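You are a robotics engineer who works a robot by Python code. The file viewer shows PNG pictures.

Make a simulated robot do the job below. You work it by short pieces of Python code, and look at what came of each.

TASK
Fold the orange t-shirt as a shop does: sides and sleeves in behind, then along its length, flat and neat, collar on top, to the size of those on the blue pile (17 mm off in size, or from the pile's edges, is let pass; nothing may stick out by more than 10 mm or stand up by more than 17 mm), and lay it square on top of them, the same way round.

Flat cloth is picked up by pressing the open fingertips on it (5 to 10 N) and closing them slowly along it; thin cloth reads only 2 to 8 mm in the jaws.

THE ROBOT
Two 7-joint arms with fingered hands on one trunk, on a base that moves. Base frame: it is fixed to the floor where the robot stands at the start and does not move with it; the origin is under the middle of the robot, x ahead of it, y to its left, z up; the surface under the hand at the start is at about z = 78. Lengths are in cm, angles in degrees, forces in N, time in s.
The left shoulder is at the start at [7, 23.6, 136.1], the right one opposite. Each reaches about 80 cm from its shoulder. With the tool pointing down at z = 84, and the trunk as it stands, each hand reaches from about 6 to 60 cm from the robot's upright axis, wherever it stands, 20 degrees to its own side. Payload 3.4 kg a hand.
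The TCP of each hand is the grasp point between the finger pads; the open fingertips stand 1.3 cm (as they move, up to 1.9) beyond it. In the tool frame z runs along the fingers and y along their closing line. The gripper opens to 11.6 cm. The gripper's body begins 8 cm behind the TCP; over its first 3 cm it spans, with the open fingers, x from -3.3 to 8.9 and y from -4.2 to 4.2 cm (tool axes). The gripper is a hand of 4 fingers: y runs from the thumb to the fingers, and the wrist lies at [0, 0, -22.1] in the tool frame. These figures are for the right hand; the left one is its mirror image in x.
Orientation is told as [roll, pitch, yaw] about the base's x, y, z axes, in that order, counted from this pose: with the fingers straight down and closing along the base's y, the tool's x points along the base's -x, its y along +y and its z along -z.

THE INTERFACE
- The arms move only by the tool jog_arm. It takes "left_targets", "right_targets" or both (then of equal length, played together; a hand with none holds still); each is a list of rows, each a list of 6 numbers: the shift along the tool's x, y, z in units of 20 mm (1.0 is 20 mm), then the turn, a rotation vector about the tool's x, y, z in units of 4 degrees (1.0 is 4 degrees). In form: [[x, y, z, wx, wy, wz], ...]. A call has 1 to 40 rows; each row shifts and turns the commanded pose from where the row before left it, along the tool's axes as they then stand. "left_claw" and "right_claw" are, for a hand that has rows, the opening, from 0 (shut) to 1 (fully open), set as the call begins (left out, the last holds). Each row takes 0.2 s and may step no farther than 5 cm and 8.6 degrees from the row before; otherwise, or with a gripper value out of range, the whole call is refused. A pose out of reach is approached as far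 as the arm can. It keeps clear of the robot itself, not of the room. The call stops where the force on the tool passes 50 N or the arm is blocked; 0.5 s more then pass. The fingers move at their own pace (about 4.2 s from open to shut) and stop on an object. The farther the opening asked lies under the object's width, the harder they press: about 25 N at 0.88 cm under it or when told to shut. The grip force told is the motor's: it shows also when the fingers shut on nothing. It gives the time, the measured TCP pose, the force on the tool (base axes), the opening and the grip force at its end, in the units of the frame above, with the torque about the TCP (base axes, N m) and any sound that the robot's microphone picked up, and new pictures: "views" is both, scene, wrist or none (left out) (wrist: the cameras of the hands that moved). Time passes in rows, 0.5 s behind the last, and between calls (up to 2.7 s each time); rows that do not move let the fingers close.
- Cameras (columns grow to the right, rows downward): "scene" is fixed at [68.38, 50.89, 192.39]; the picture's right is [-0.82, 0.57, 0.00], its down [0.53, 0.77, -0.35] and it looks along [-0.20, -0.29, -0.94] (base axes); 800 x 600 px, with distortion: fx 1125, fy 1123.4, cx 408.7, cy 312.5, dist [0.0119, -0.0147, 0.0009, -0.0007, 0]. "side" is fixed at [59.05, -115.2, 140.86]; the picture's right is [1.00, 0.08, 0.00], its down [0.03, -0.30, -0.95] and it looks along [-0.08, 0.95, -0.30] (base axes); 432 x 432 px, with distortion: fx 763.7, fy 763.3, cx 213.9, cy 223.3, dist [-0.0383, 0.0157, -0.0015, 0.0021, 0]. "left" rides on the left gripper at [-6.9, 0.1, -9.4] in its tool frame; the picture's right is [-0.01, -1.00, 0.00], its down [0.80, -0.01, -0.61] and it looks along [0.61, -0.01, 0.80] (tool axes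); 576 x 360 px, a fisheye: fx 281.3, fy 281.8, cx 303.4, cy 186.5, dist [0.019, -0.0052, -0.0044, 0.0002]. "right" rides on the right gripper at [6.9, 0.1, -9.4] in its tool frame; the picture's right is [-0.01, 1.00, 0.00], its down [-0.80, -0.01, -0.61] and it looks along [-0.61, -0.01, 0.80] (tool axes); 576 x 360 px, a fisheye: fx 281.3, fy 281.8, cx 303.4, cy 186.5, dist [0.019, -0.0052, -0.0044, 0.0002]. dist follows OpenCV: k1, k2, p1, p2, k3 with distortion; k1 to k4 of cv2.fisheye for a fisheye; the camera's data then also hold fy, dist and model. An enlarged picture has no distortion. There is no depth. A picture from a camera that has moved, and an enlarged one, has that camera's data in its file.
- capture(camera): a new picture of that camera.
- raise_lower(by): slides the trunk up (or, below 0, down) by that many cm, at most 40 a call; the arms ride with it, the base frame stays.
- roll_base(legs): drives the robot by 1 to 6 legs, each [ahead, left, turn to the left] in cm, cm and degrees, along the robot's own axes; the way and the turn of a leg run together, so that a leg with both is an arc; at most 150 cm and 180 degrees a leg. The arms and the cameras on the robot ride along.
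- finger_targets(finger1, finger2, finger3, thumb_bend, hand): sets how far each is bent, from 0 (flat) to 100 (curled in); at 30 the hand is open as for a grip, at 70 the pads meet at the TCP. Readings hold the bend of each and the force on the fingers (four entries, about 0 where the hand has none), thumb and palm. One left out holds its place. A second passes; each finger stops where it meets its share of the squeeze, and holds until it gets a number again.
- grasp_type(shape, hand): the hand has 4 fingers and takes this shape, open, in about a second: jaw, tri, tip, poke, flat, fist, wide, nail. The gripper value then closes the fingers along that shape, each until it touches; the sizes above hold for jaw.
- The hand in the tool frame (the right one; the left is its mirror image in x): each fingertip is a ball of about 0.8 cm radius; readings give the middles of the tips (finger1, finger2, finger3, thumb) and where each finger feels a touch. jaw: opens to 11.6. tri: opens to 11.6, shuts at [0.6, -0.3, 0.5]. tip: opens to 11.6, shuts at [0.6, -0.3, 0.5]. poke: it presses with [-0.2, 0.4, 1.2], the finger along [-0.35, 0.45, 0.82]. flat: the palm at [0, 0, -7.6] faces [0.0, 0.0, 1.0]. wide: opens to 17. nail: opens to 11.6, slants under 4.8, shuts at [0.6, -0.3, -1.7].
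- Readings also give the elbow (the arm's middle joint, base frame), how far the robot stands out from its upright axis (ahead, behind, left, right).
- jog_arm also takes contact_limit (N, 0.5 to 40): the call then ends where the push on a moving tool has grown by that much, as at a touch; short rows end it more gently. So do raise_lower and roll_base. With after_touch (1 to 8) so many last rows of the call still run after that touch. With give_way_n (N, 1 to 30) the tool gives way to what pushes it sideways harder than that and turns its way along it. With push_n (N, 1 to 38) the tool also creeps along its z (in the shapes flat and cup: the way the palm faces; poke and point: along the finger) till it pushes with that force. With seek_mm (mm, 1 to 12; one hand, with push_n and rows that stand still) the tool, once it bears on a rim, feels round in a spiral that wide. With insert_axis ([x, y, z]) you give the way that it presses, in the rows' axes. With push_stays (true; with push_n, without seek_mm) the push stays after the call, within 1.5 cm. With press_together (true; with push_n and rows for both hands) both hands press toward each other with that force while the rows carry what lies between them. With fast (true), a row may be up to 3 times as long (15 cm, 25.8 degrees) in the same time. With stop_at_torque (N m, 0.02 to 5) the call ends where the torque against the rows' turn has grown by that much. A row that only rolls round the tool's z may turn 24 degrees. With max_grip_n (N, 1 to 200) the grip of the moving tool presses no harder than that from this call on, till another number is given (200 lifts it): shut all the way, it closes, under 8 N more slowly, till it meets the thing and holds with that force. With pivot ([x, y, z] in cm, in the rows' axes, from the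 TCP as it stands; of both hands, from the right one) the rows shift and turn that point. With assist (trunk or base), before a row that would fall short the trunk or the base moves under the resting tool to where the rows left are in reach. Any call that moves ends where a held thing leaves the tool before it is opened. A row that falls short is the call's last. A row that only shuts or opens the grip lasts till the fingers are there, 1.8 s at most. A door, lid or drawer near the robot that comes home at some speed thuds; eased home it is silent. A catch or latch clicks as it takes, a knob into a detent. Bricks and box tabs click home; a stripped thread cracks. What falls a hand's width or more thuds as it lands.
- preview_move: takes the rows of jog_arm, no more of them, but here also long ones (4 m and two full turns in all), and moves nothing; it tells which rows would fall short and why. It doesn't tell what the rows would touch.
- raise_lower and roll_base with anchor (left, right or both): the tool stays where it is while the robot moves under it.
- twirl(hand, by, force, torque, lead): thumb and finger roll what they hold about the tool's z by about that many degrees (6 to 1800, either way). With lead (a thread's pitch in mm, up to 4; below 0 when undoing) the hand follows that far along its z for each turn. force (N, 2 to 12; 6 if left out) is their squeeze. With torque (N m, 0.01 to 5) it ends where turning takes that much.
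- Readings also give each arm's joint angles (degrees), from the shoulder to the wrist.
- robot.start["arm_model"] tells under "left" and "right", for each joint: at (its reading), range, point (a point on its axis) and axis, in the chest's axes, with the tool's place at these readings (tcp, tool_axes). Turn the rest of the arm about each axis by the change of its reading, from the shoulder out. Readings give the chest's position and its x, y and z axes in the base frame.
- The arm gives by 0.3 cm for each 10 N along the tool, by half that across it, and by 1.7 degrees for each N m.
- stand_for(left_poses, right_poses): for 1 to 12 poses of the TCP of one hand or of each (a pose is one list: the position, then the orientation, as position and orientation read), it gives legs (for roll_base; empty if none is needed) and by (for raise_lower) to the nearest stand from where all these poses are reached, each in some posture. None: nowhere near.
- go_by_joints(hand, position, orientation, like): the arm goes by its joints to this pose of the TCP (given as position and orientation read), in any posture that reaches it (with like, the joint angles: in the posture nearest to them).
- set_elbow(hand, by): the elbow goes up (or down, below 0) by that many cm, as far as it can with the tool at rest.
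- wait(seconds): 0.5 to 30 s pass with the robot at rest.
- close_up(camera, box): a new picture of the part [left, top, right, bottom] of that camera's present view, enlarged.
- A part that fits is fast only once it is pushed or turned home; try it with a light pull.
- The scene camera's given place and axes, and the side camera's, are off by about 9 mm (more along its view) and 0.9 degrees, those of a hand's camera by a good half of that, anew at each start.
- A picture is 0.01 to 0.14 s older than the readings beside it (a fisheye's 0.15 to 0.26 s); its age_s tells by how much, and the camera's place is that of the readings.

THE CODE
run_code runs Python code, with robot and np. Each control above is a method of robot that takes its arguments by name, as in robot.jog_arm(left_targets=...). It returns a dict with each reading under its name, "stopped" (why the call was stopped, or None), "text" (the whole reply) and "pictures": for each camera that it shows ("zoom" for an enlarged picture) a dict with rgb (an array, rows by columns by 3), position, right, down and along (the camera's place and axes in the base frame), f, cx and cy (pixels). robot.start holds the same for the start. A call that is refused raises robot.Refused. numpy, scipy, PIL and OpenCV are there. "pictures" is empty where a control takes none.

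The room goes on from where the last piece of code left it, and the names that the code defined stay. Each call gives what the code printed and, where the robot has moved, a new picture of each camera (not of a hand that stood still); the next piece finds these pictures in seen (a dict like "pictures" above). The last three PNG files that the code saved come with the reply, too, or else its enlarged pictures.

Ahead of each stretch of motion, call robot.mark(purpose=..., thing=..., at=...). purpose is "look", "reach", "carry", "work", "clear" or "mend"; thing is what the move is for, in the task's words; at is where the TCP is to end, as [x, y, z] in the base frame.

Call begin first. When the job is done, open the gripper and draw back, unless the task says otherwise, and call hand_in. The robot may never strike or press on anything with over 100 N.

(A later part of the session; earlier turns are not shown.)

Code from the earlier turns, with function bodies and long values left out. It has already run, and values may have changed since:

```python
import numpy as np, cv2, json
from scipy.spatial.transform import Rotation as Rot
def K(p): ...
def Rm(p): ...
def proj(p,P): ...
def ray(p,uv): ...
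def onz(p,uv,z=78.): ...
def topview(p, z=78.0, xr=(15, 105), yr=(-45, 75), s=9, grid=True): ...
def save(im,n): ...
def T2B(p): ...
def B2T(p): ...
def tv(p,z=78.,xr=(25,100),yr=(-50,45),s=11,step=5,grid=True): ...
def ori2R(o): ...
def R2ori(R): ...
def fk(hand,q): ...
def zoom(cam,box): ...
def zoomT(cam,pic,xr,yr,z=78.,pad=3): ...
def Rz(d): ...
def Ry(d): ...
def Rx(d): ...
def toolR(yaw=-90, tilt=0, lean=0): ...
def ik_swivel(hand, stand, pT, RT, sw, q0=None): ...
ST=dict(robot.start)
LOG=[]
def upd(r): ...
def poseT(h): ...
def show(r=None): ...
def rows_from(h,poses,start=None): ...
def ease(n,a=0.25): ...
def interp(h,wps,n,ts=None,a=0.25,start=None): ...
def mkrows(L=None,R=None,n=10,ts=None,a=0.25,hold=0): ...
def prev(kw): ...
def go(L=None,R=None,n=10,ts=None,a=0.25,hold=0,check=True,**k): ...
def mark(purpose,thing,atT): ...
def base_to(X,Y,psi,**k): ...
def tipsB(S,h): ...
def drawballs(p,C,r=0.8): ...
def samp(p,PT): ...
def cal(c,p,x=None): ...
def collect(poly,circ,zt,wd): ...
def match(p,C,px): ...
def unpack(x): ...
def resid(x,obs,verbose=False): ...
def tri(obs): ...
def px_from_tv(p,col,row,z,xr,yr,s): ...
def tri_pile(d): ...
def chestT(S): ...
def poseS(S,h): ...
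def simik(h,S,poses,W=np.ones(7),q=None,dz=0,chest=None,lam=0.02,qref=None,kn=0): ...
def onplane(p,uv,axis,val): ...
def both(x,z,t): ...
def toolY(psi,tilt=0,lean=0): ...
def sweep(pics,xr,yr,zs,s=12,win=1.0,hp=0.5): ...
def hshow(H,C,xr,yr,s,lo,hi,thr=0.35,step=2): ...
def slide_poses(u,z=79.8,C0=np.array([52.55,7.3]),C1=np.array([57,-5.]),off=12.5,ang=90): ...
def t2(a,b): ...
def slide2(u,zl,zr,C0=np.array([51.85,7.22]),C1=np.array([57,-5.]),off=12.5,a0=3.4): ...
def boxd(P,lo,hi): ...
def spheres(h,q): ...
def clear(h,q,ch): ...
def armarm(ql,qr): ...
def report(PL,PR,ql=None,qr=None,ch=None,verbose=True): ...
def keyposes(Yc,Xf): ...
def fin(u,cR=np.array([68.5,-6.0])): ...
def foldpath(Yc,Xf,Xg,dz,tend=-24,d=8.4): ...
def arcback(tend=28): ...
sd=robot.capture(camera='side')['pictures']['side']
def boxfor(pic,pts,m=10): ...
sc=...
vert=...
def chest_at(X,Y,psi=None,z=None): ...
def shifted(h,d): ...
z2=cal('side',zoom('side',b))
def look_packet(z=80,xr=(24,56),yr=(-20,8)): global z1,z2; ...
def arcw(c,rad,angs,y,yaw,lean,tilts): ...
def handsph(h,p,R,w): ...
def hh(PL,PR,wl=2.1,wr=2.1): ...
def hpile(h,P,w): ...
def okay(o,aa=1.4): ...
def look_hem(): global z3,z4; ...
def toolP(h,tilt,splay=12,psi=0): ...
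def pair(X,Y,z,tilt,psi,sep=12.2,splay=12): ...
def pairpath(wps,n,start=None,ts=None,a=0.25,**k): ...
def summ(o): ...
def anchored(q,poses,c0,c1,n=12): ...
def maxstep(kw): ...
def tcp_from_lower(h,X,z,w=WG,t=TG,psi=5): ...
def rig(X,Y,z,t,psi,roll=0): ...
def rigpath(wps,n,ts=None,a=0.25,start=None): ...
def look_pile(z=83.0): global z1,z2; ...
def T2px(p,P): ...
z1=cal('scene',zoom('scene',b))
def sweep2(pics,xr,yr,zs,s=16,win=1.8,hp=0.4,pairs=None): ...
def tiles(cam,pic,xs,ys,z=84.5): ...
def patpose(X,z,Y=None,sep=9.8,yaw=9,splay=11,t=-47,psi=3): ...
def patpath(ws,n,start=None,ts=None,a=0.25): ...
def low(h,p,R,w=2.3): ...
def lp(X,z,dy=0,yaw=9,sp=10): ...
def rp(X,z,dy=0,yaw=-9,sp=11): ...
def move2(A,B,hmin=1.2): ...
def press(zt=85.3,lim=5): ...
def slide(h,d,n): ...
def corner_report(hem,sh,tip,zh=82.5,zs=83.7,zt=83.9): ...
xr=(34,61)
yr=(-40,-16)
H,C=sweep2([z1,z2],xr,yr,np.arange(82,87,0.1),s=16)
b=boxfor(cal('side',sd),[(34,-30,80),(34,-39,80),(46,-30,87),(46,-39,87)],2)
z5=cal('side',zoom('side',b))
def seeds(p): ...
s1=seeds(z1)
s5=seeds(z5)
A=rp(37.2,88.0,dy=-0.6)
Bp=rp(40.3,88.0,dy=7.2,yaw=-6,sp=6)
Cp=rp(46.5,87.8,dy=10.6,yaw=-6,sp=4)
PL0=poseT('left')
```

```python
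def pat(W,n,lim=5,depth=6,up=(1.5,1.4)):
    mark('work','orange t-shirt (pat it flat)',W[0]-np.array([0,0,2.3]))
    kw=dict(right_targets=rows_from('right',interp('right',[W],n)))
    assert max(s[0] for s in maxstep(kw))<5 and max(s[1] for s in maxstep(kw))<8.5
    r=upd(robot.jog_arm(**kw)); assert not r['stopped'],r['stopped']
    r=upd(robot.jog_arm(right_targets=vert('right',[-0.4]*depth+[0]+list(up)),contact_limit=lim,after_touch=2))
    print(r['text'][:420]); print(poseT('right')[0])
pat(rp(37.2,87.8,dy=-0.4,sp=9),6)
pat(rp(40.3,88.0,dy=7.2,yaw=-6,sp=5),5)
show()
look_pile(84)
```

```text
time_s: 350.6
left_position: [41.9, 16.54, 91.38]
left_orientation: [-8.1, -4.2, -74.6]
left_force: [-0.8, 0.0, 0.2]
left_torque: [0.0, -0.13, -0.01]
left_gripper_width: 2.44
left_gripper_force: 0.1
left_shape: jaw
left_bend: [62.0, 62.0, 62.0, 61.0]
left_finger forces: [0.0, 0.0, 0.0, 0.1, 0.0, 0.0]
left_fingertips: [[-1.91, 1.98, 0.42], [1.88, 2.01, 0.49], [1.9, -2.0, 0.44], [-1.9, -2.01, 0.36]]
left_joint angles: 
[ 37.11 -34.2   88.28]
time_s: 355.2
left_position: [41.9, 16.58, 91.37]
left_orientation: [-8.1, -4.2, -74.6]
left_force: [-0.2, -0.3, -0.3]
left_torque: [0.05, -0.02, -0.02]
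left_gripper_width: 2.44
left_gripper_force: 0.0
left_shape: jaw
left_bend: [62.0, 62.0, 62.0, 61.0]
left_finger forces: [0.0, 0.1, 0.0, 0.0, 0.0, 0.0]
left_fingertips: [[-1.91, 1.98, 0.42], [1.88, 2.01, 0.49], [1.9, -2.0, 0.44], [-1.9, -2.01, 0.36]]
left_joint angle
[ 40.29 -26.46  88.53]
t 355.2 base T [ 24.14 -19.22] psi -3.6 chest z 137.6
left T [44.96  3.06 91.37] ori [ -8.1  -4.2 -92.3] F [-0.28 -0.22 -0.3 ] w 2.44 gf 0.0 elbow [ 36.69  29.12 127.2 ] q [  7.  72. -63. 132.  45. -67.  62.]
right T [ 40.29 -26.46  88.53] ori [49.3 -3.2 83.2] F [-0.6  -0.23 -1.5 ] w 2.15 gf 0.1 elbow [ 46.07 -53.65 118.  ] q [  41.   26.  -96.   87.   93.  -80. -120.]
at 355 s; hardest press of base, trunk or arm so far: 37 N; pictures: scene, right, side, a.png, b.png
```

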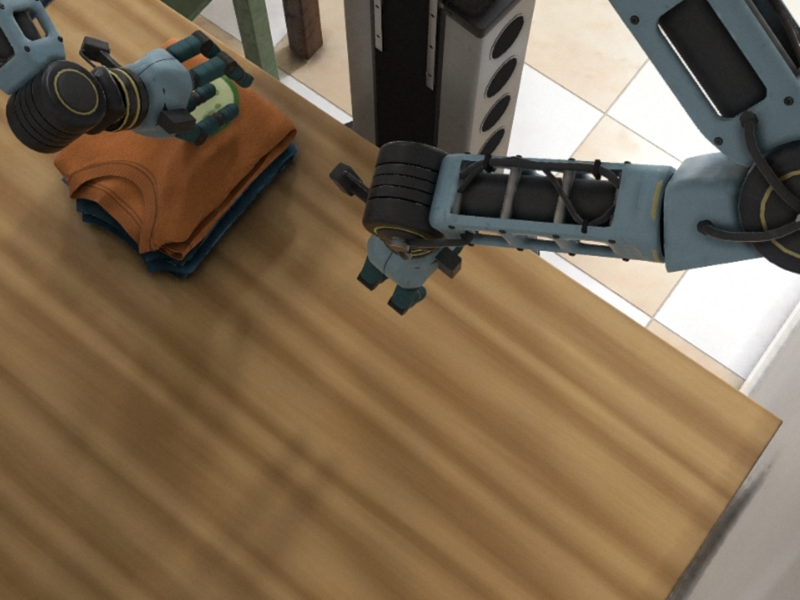

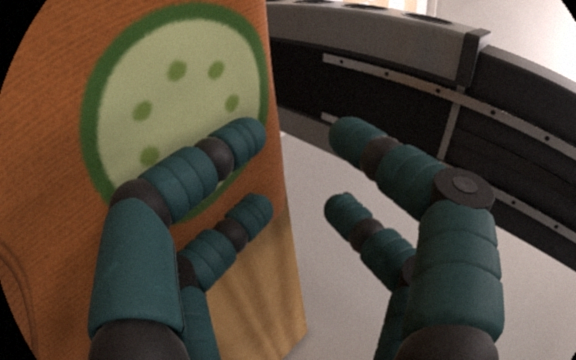

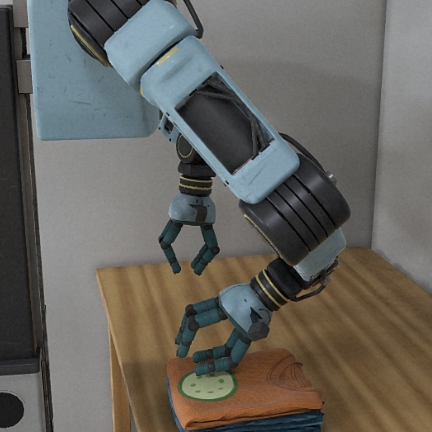

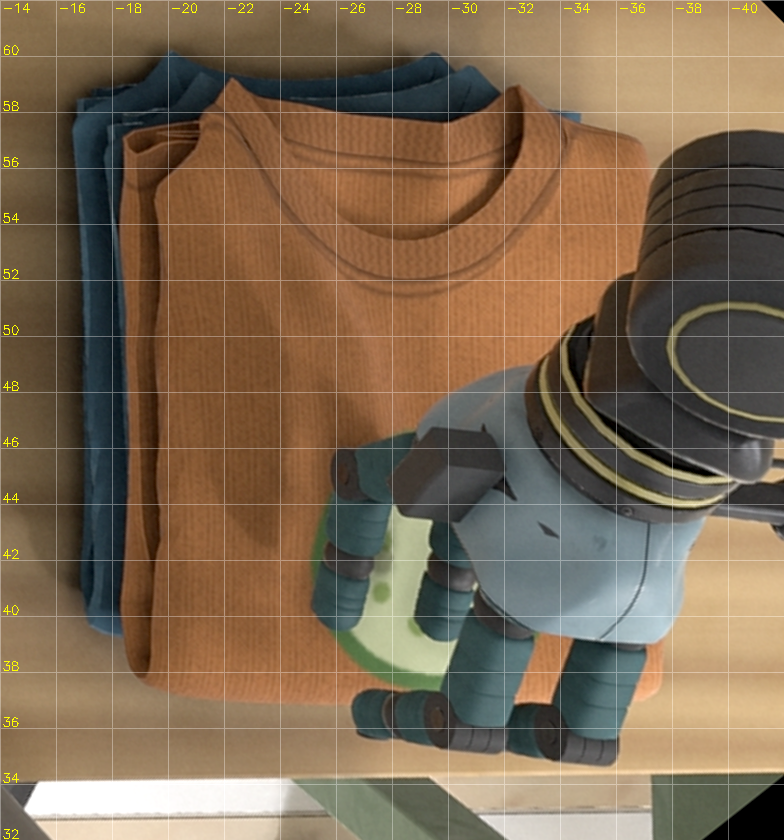

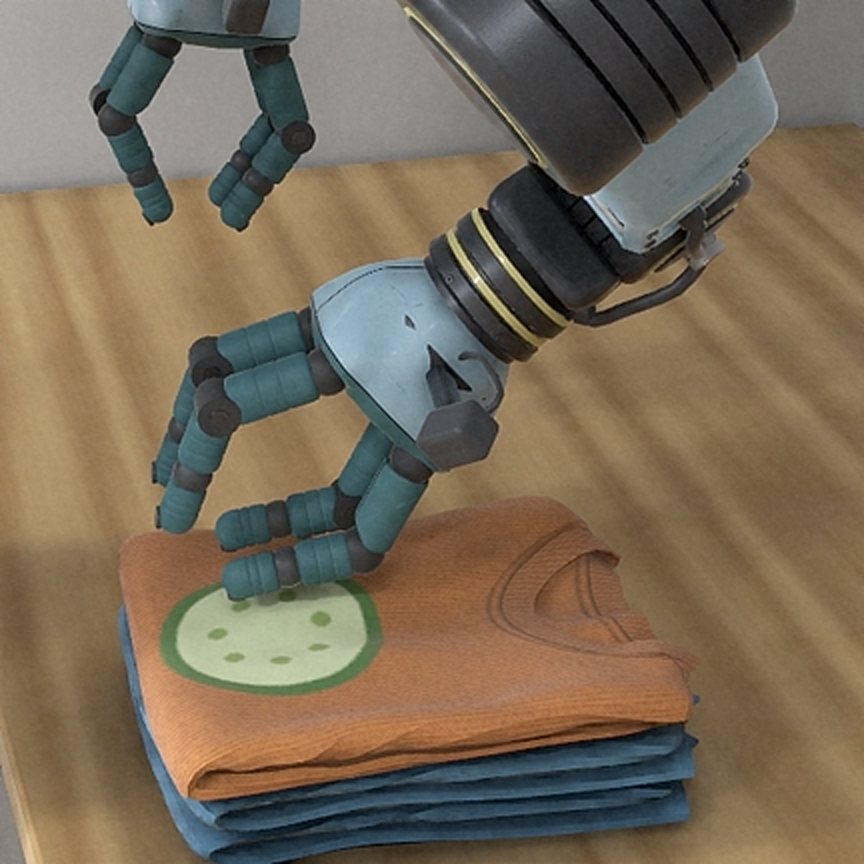

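```python
show()
look_pile(84)
b=boxfor(cal('side',sd),[(36,-18,82),(36,-28,82),(60,-18,87),(60,-28,87)],2); z5=cal('side',zoom('side',b))
b=boxfor(cal('scene',sc),[(36,-17,82),(36,-26,85),(60,-17,82),(60,-26,85)],2); z6=cal('scene',zoom('scene',b))
im=np.uint8(np.clip((z5['rgb']/255.)**0.85*290,0,255)); k=2.5
im=cv2.resize(im,None,fx=k,fy=k,interpolation=cv2.INTER_CUBIC)
save(im,'d.png')
save(np.uint8(np.clip((z6['rgb']/255.)**0.75*300,0,255)),'c.png')
# silhouette of the far (left) edge in the side view, at assumed Y'
g=cv2.GaussianBlur(z5['rgb'].astype(float),(0,0),1)
ratio=g[...,1]/(g[...,0]+1)
save(cv2.resize(np.uint8(np.clip((ratio-0.5)*800,0,255)),None,fx=k,fy=k),'e.png')
```

```text
t 355.2 base T [ 24.14 -19.22] psi -3.6 chest z 137.6
left T [44.96  3.06 91.37] ori [ -8.1  -4.2 -92.3] F [-0.28 -0.22 -0.3 ] w 2.44 gf 0.0 elbow [ 36.69  29.12 127.2 ] q [  7.  72. -63. 132.  45. -67.  62.]
right T [ 40.29 -26.46  88.53] ori [49.3 -3.2 83.2] F [-0.6  -0.23 -1.5 ] w 2.15 gf 0.1 elbow [ 46.07 -53.65 118.  ] q [  41.   26.  -96.   87.   93.  -80. -120.]
at 355 s; hardest press of base, trunk or arm so far: 37 N; pictures: d.png, c.png, e.png
```

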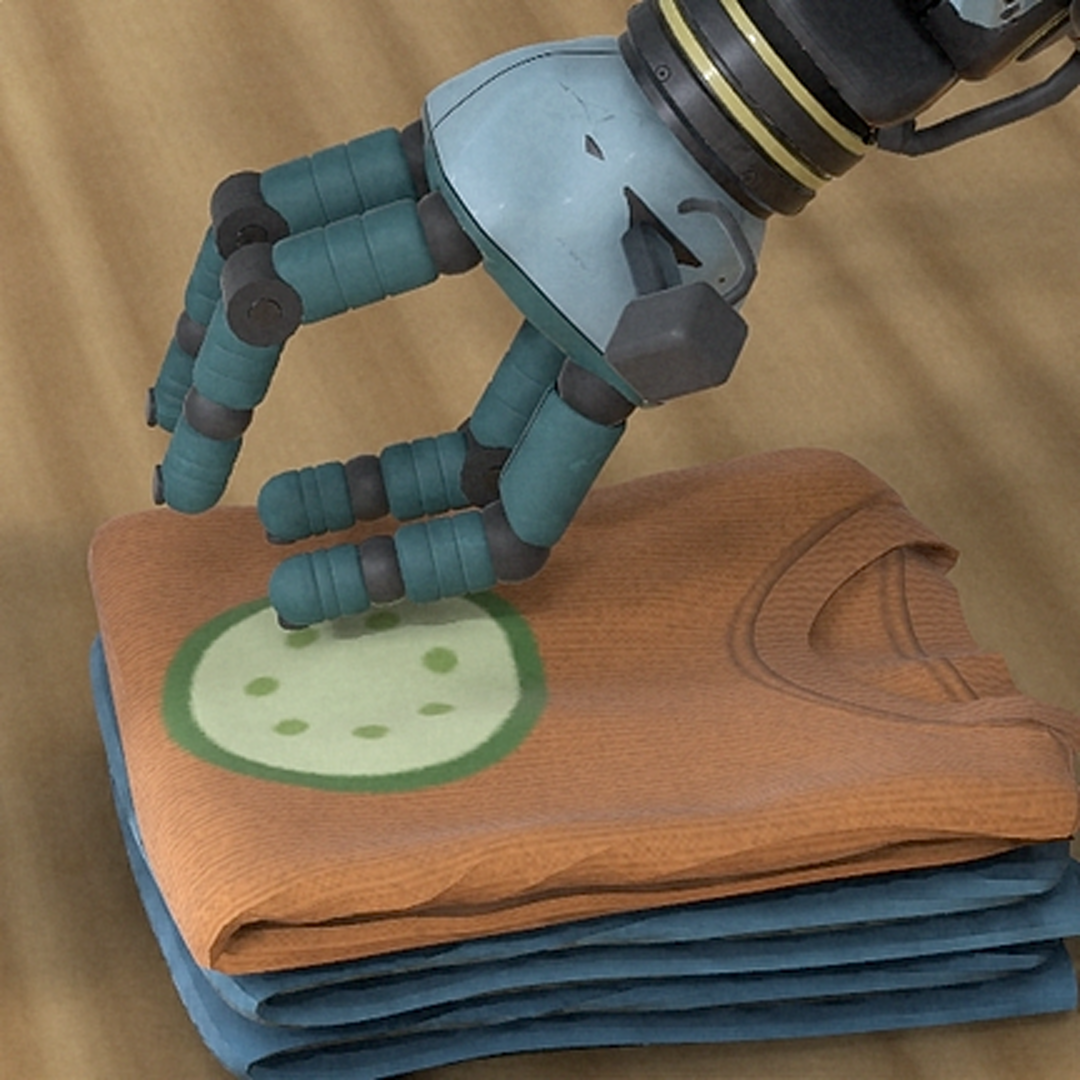

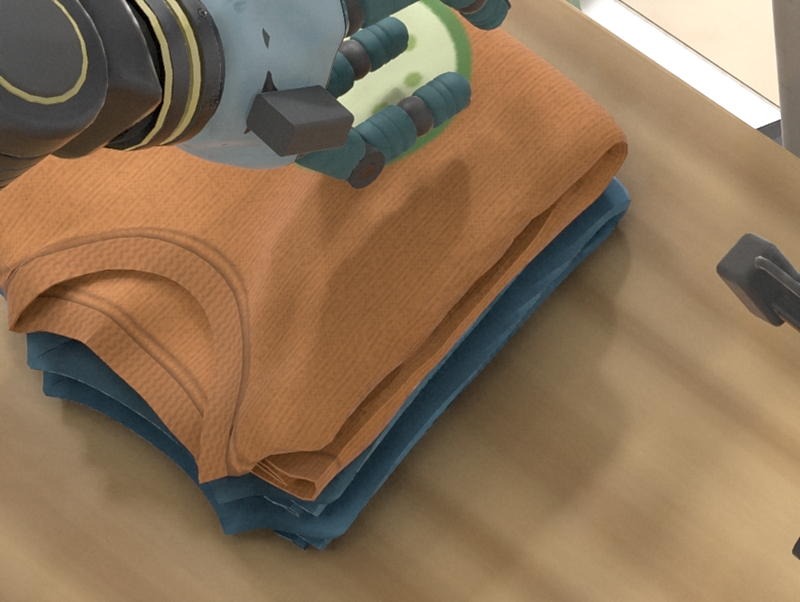

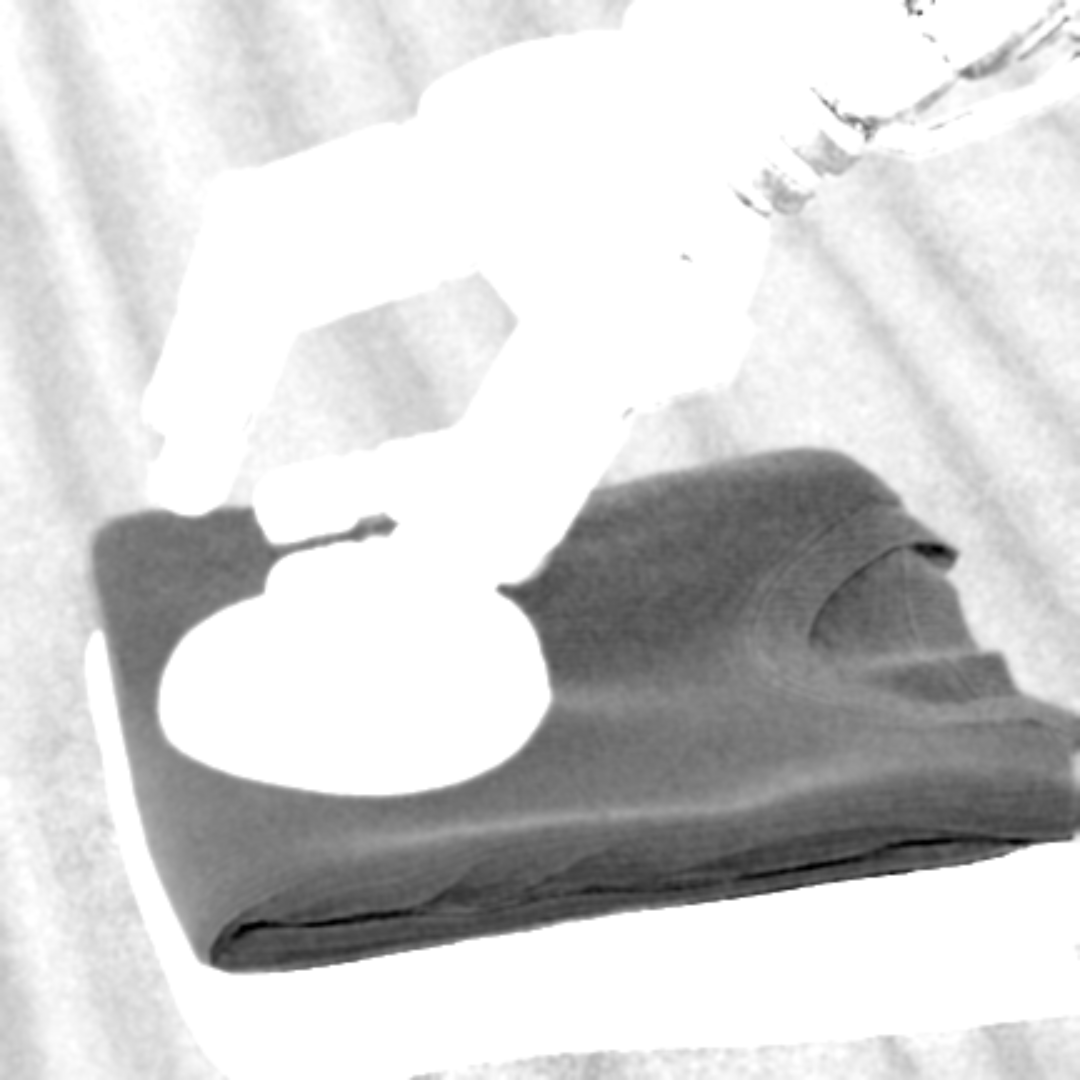

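```python
sil=np.array([(105,522),(150,510),(240,505),(600,488),(660,474),(720,463),(780,450),(820,448),(850,460),(880,485)])/2.5
for Y in (-19.8,-20.5,-21.3):
    print(Y,np.round(onplane(z5,sil,1,Y)[:,[0,2]],1).tolist())
s1=seeds(z1); s5=seeds(z5)
for u,a in s5:
    best=sorted([(round(abs(sum(tri([(z1,v),(z5,u)])[1])-0.3),2),[float(x) for x in np.round(tri([(z1,v),(z5,u)])[0],2)]) for v,_ in s1 if abs(tri([(z1,v),(z5,u)])[0][2]-84.5)<1.5])
    print(np.round(u),best[:2])
print(tri([(z6,(200,483)),(z5,(957/2.5,553/2.5))]))
print('hem',onplane(z6,[(314,499)],2,82.5),'shoulder',onplane(z6,[(312,452),(322,447),(250,468),(236,476)],2,83.7))
```

```text
-19.8 [[37.9, 84.2], [39.1, 84.5], [41.3, 84.3], [50.6, 83.8], [52.2, 84.0], [53.8, 84.1], [55.4, 84.3], [56.5, 84.3], [57.3, 83.8], [58.1, 83.0]]
-20.5 [[37.8, 84.6], [39.0, 84.8], [41.2, 84.7], [50.4, 84.1], [52.0, 84.4], [53.6, 84.5], [55.2, 84.7], [56.2, 84.6], [57.0, 84.2], [57.9, 83.4]]
-21.3 [[37.7, 85.0], [38.8, 85.2], [41.1, 85.1], [50.2, 84.6], [51.8, 84.8], [53.3, 84.9], [54.9, 85.1], [56.0, 85.0], [56.8, 84.6], [57.6, 83.8]]
[152. 248.] [(0.04, [43.12, -27.37, 85.01]), (0.78, [43.16, -25.5, 84.1])]
[120. 255.] [(0.02, [41.25, -27.27, 84.71]), (0.42, [42.08, -25.57, 83.58])]
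[176. 264.] [(1.58, [43.64, -27.9, 84.34]), (2.34, [43.69, -26.03, 83.41])]
[104. 274.] [(0.1, [40.52, -27.74, 83.68]), (0.12, [39.95, -28.64, 84.35])]
[174. 283.] [(1.66, [43.35, -28.4, 83.39]), (3.36, [42.53, -28.23, 83.61])]
[116. 290.] [(0.98, [40.11, -29.1, 83.64]), (2.54, [39.47, -28.39, 83.53])]
[148. 292.] [(2.02, [41.65, -28.36, 83.03]), (2.82, [41.06, -29.26, 83.72])]
(array([ 59.03, -22.93,  82.59]), [0.09, 0.09])
hem [[ 56.71 -19.03  82.5 ]] shoulder [[ 55.55 -19.89  83.7 ]
 [ 55.16 -19.73  83.7 ]
 [ 57.52 -21.3   83.7 ]
 [ 58.1  -21.5   83.7 ]]
at 355 s; hardest press of base, trunk or arm so far: 37 N; pictures: none, as the robot has not moved
```

```python
for r in LOG[-4:]:
    print(r.get('stopped'),[l for l in r['text'].split('\n') if 'touch' in l.lower() or 'contact' in l.lower()][:3],r['right_force'])
wr=robot.capture(camera='right')['pictures']['right']
try: wr=cal('right',wr)
except Exception as e: print('cal',e)
xr=(35,58);yr=(-38,-18)
look_pile(84)
H,C=sweep2([z1,z2,wr],xr,yr,np.arange(82.5,86.5,0.1),s=20,win=1.6)
save(hshow(H,C,xr,yr,20,81.55,86,thr=0.3,step=1.5),'h.png')
ims=[tv(p,z=84.6,xr=(36,50),yr=(-35,-21),s=30,step=2) for p in (z1,z2,wr)]
save(np.hstack(ims),'e.png')
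```

```text
None [] [-0.2, -0.7, -0.7]
None [] [0.2, -1.2, -1.0]
None [] [-0.1, -0.8, -0.8]
None [] [-0.5, -0.4, -1.5]
at 355 s; hardest press of base, trunk or arm so far: 37 N; pictures: b.png, h.png, e.png
```

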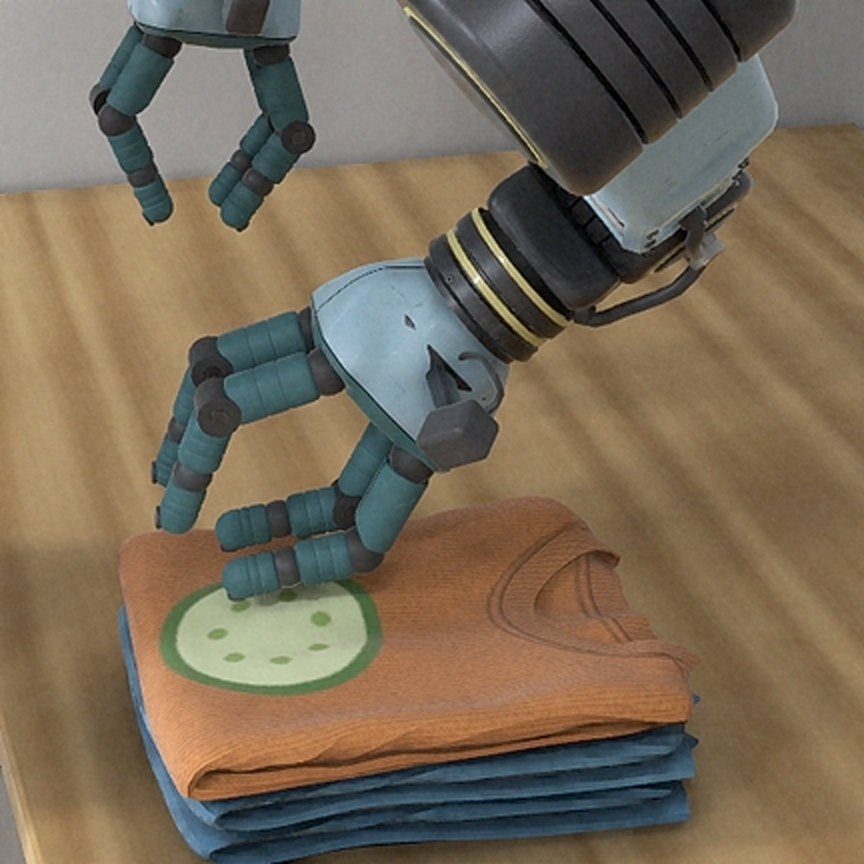

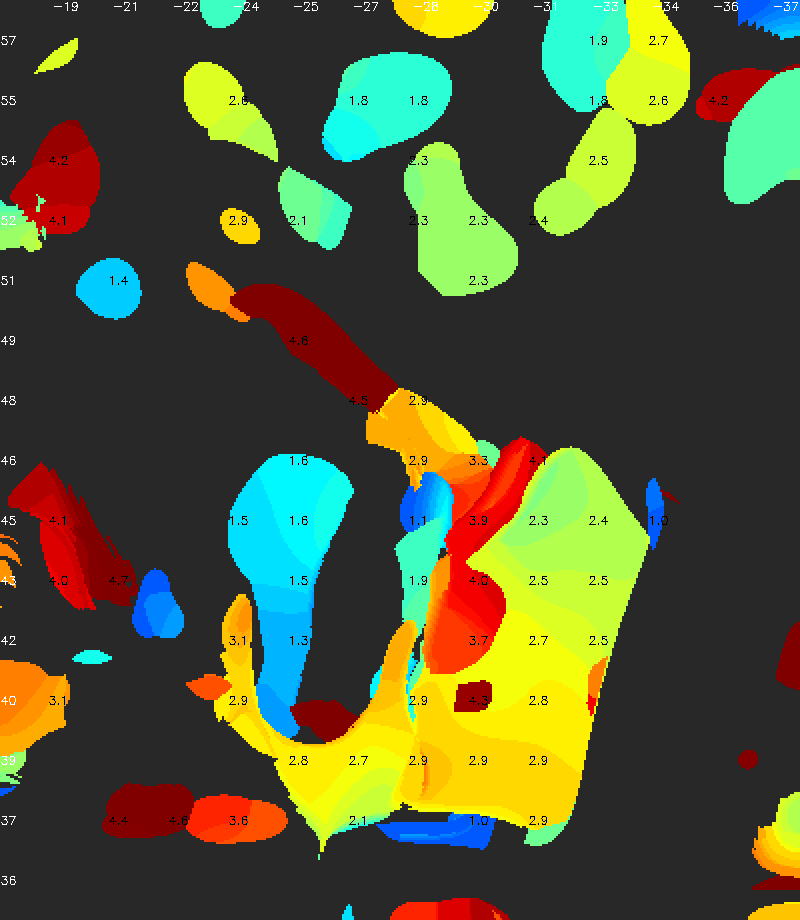

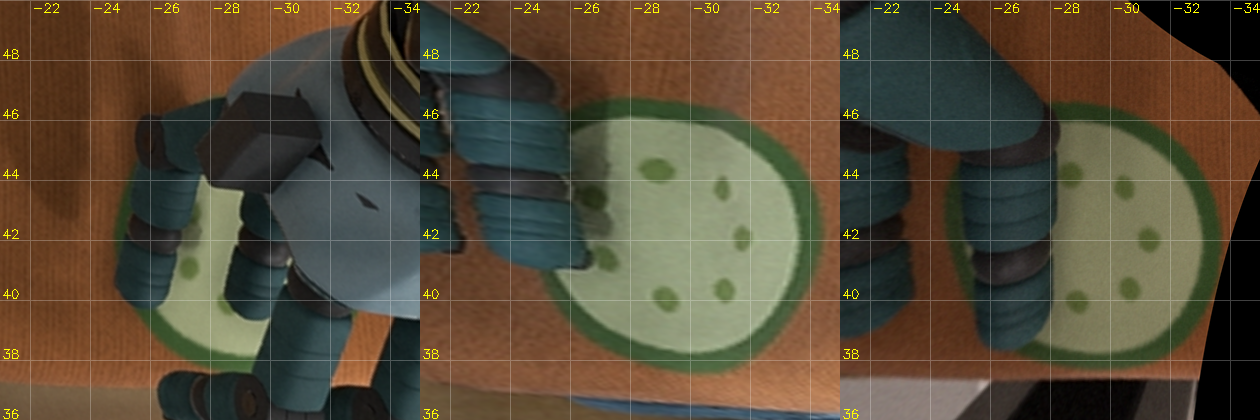

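```python
W=rp(40.8,87.4,dy=8.9,yaw=-5,sp=2)
print(low('right',W[0]-np.array([0,0,2.2]),W[1]))
PR=interp('right',[W],3)+[(W[0]-np.array([0,0,2.8]),W[1])]
o=report([poseT('left')]*len(PR),PR); assert okay(o)
mark('work','orange t-shirt (pat it flat)',W[0]-np.array([0,0,2.2]))
kw=dict(right_targets=rows_from('right',interp('right',[W],3))); print(maxstep(kw))
r=upd(robot.jog_arm(**kw)); assert not r['stopped']
r=upd(robot.jog_arm(right_targets=vert('right',[-0.5,-0.5,-0.4,-0.3,-0.3,-0.3,-0.25,-0.25,0,0,1.5,2.0,2.0]),contact_limit=7,after_touch=5))
print(r['stopped']); show()
look_pile(84)
```

```text
[((np.float64(41.6), np.float64(-26.7)), 82.56), ((np.float64(41.8), np.float64(-22.9)), 82.64), ((np.float64(44.2), np.float64(-26.8)), 82.74), ((np.float64(46.9), np.float64(-27.0)), 82.76), ((np.float64(44.5), np.float64(-23.1)), 82.82), ((np.float64(47.1), np.float64(-23.2)), 82.85)]
left end [  7.  72. -63. 132.  46. -67.  62.] elbow [ 36.57  29.07 127.16] err 0.0 lim j4 12 {'torso': 12.8, 'col': 19.5, 'wall': 5.9, 'table': 20.0, 'pile': 23.1}
right end [  39.   15.  -97.   71.   92.  -81. -126.] elbow [ 46.4  -48.64 116.43] err 0.0 lim j6 32 {'torso': 7.2, 'col': 17.5, 'wall': 61.6, 'table': 9.6, 'pile': 5.9}
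arm-arm 16.1
[(0.9, 1.6)]
None
t 360.0 base T [ 24.14 -19.22] psi -3.6 chest z 137.6
left T [44.95  3.07 91.37] ori [ -8.1  -4.2 -92.3] F [-0.54  0.28 -0.2 ] w 2.44 gf 0.1 elbow [ 36.69  29.12 127.2 ] q [  7.  72. -63. 132.  45. -67.  62.]
right T [ 40.76 -24.79  90.92] ori [48.9 -1.1 86.7] F [-0.56 -0.45 -1.3 ] w 2.26 gf 0.1 elbow [ 47.22 -52.02 118.21] q [  43.   22.  -94.   88.   92.  -86. -115.]
at 360 s; hardest press of base, trunk or arm so far: 37 N; pictures: scene, right, side, a.png, b.png
```

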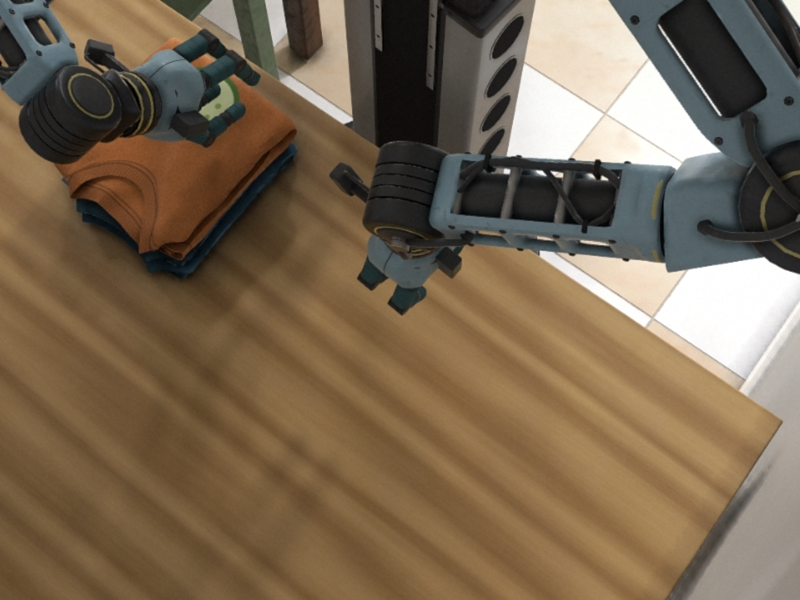

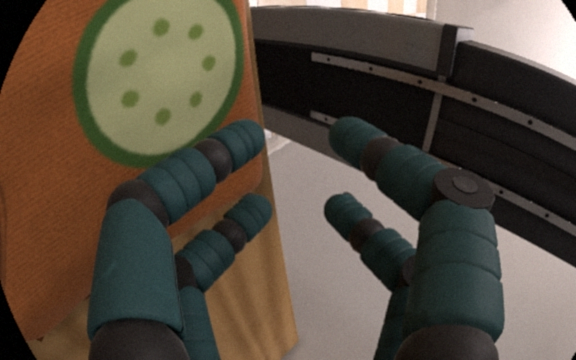

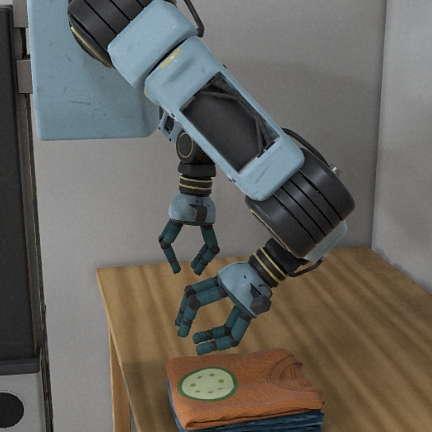

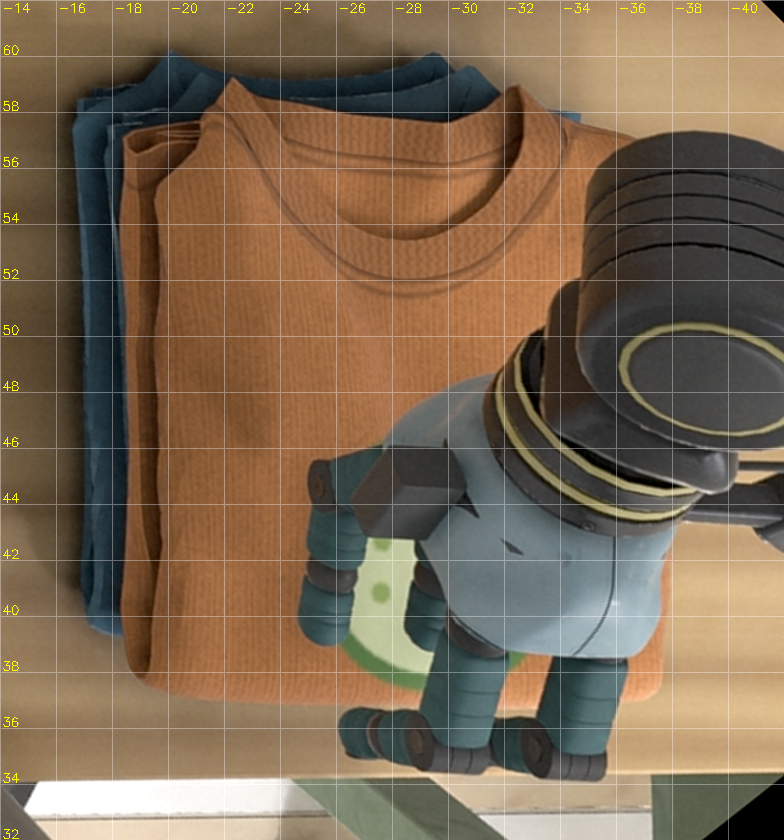

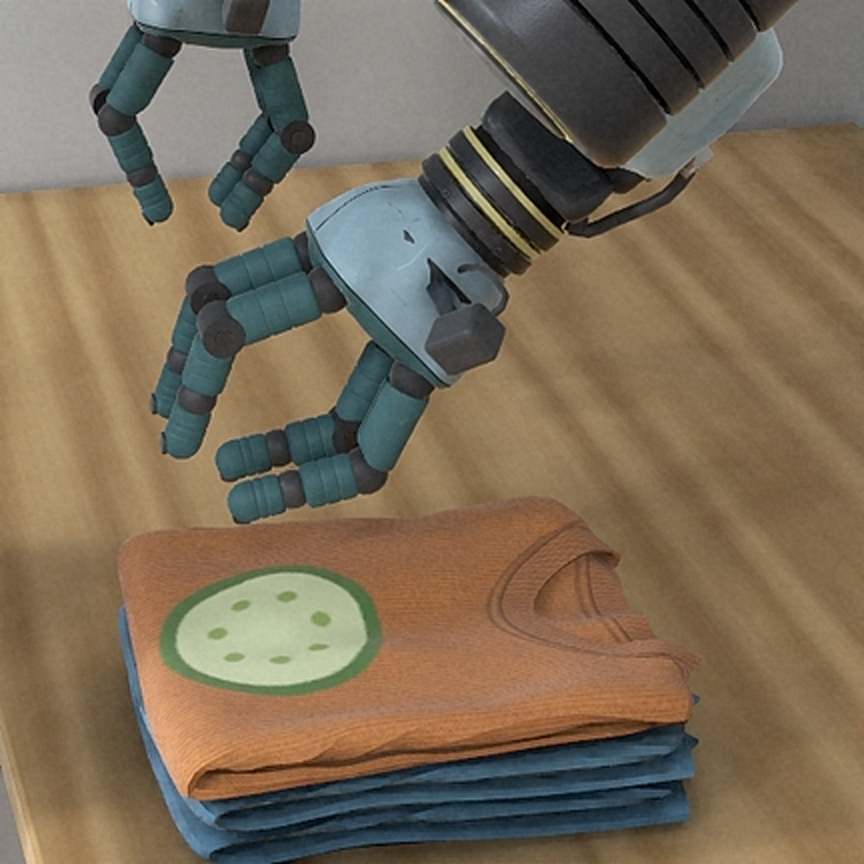

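```python
b=boxfor(cal('scene',sc),[(53,-17,82),(53,-23,85),(60,-17,82),(60,-23,85)],2); print(b)
acc=[]
for i in range(6):
    z4=cal('scene',zoom('scene',b)); acc.append(z4['rgb'].astype(float))
m=np.mean(acc,0); z4['rgb']=np.uint8(m)
im=np.uint8(np.clip((m/255.)**0.7*310,0,255)); save(cv2.resize(im,None,fx=1.5,fy=1.5,interpolation=cv2.INTER_CUBIC),'c.png')
t=tv(z4,z=83,xr=(51,61),yr=(-25,-16),s=80,step=1); save(np.uint8(np.clip((t/255.)**0.7*310,0,255)),'d.png')
print(B2T(np.array(z4['position'])), z4['rgb'].shape)
```

```text
[np.float64(125.13185011130236), np.float64(201.20452370528446), np.float64(222.11359960890792), np.float64(297.0318215940294)]
[ 80.57  28.07 191.68] (602, 800, 3)
at 360 s; hardest press of base, trunk or arm so far: 37 N; pictures: c.png, d.png
```

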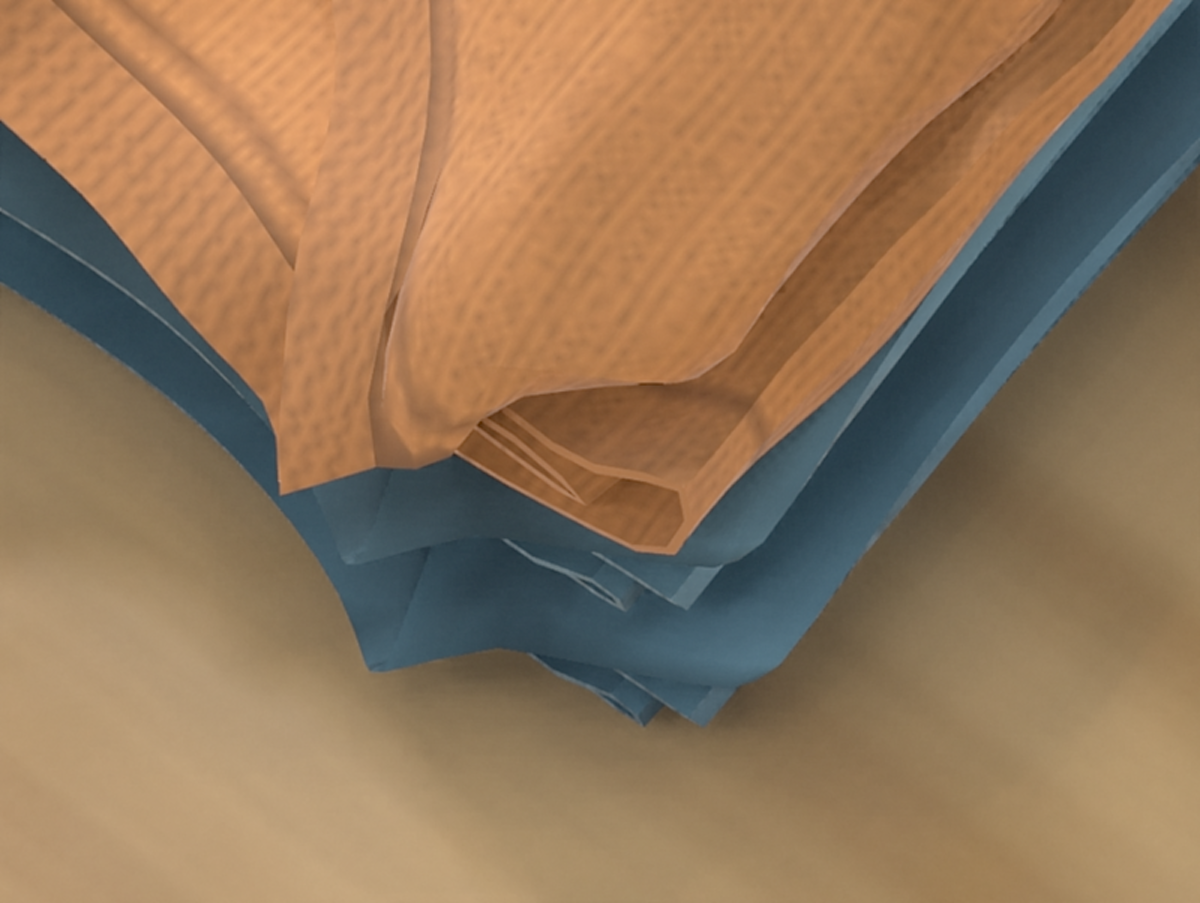

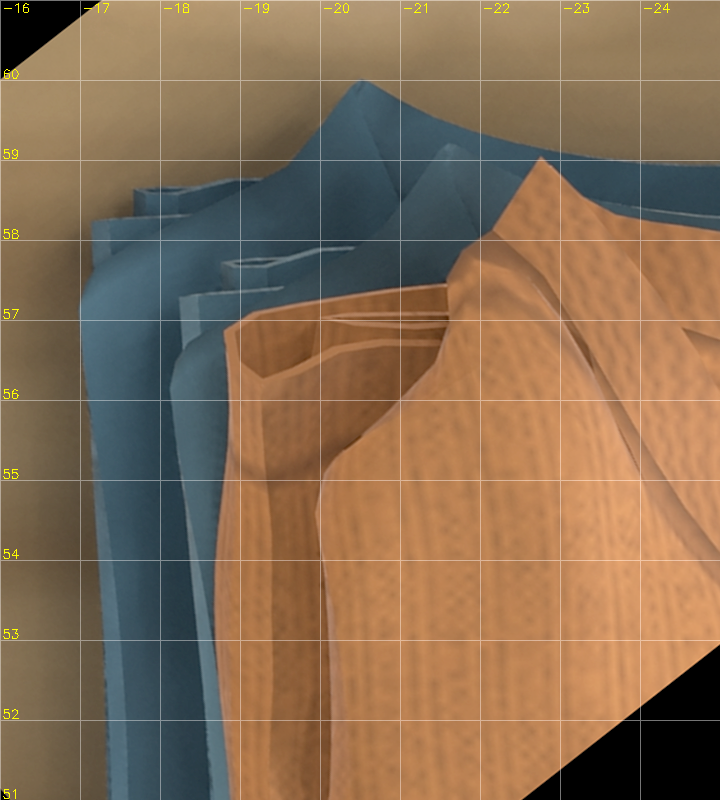

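```python
TIP=np.array([-1.9,2.0,0.45])
def tuckpose(tip,psi=-28,lean=-20):
    R=Rz(psi)@toolR(-90,0,lean); return (np.array(tip,float)-R@TIP,R)
corner=np.array([56.6,-19.2]); dirn=np.array([-0.6,-0.8])
hov=tuckpose([*(corner-dirn*2.3),84.6]); st_=tuckpose([*(corner-dirn*1.4),82.9]); en=tuckpose([*(corner+dirn*0.6),82.9])
pR,RR=poseT('right')
Rclear=(np.array([41,-49,99.]),Rz(-6)@toolP('right',-25,6,3))
n=16
PL=interp('left',[(np.array([53,-5,91.]),Rot.from_matrix([poseT('left')[1],hov[1]]).mean().as_matrix()),hov],n,ts=[0.55,1])
PR=interp('right',[(pR+np.array([0,-4,3.]),RR),Rclear],n,ts=[0.2,1])
o=report(PL+[st_,en],PR+[PR[-1]]*2); print(okay(o))
A,ra=handsph('left',*en,2.4)
for i in range(0,20,5): print(np.round(A[i],1),np.round(A[i+1],1),np.round(A[i+2],1))
print('cam',np.round(A[21],1))
kw=dict(left_targets=rows_from('left',PL),right_targets=rows_from('right',PR)); print(maxstep(kw)); prev(kw)
print(ST['left_fingertips'])
```

```text
left end [ 23.  28. -69.  88.  51. -63.  26.] elbow [ 43.86  13.74 114.55] err 0.0 lim j4 13 {'torso': 8.9, 'col': 17.1, 'wall': 6.0, 'table': 10.8, 'pile': 8.2}
right end [  49.   86.  -91.  132.   82.  -74. -135.] elbow [ 31.69 -70.4  134.49] err 0.0 lim j4 12 {'torso': 8.4, 'col': 18.5, 'wall': 61.7, 'table': 16.1, 'pile': 12.4}
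arm-arm 15.2
True
[ 52.7 -17.8  82.9] [ 51.7 -16.4  84.9] [ 50.7 -15.1  87. ]
[ 56.2 -19.7  82.9] [ 57.9 -19.7  84.9] [ 59.6 -19.8  87. ]
[ 54.4 -14.7  81.6] [ 53.4 -13.3  83.6] [ 52.4 -11.9  85.7]
[ 57.9 -16.5  81.6] [ 59.6 -16.6  83.6] [ 61.3 -16.6  85.7]
cam [ 53.7 -20.1  94.4]
[(2.4, 2.8), (2.3, 2.5)]
preview: every row is in reach
[[-1.91, 1.98, 0.42], [1.88, 2.01, 0.49], [1.9, -2.0, 0.44], [-1.9, -2.01, 0.36]]
at 360 s; hardest press of base, trunk or arm so far: 37 N; pictures: scene, side
```

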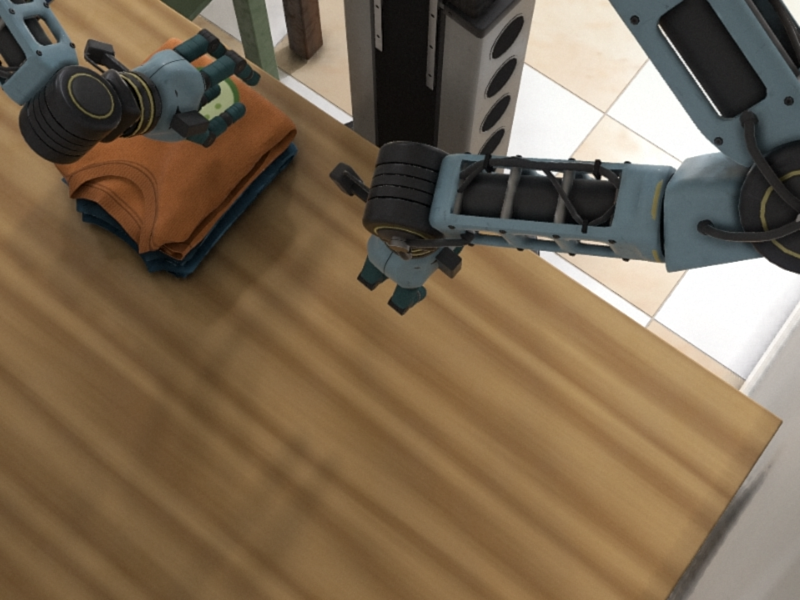

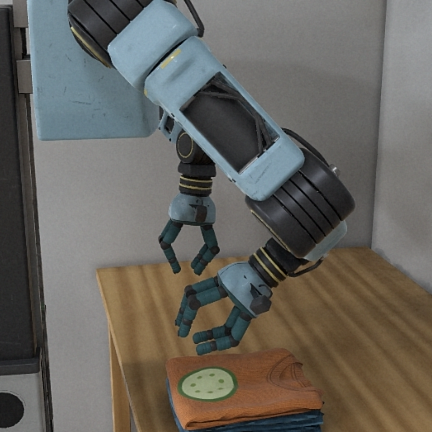

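```python
Rclear=(np.array([43,-47,93.5]),Rz(-8)@toolP('right',-25,8,3))
PR=interp('right',[(pR+np.array([0,-6,1.5]),RR),Rclear],n,ts=[0.25,1])
o=report(PL,PR); assert okay(o)
kw=dict(left_targets=rows_from('left',PL),right_targets=rows_from('right',PR)); print(maxstep(kw))
mark('mend','orange t-shirt (tuck in the hem corner that shows)',hov[0])
r=upd(robot.jog_arm(**kw,right_claw=0.8)); show(r)
wl=cal('left',robot.capture(camera='left')['pictures']['left'])
save(cv2.resize(np.uint8(np.clip((wl['rgb']/255.)**0.7*310,0,255)),None,fx=2,fy=2,interpolation=cv2.INTER_CUBIC),'c.png')
t=tv(wl,z=83,xr=(51,61),yr=(-25,-16),s=80,step=1); save(np.uint8(np.clip((t/255.)**0.7*310,0,255)),'d.png')
```

```text
left end [ 24.  32. -67.  91.  55. -65.  24.] elbow [ 44.28  15.48 115.59] err 0.0 lim j4 13 {'torso': 9.5, 'col': 17.6, 'wall': 6.0, 'table': 12.5, 'pile': 10.7}
right end [  45.   76.  -92.  120.   81.  -68. -133.] elbow [ 34.96 -69.27 130.74] err 0.0 lim j4 24 {'torso': 8.4, 'col': 18.5, 'wall': 61.8, 'table': 16.0, 'pile': 12.3}
arm-arm 15.3
[(2.4, 2.8), (2.0, 2.8)]
t 364.7 base T [ 24.14 -19.22] psi -3.6 chest z 137.61
left T [ 57.11 -14.71  84.42] ori [   0.   -19.8 -117.9] F [-0.61  0.72 -0.6 ] w 2.44 gf 0.1 elbow [ 44.14  15.62 115.5 ] q [ 23.  32. -66.  92.  54. -66.  24.]
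right T [ 43.01 -46.97  93.42] ori [25.2 -7.7 81.5] F [-0.69 -0.51  0.1 ] w 9.25 gf 0.1 elbow [ 34.79 -69.26 130.8 ] q [  44.   76.  -91.  121.   80.  -67. -134.]
at 365 s; hardest press of base, trunk or arm so far: 37 N; pictures: scene, right, left, side, c.png, d.png
```

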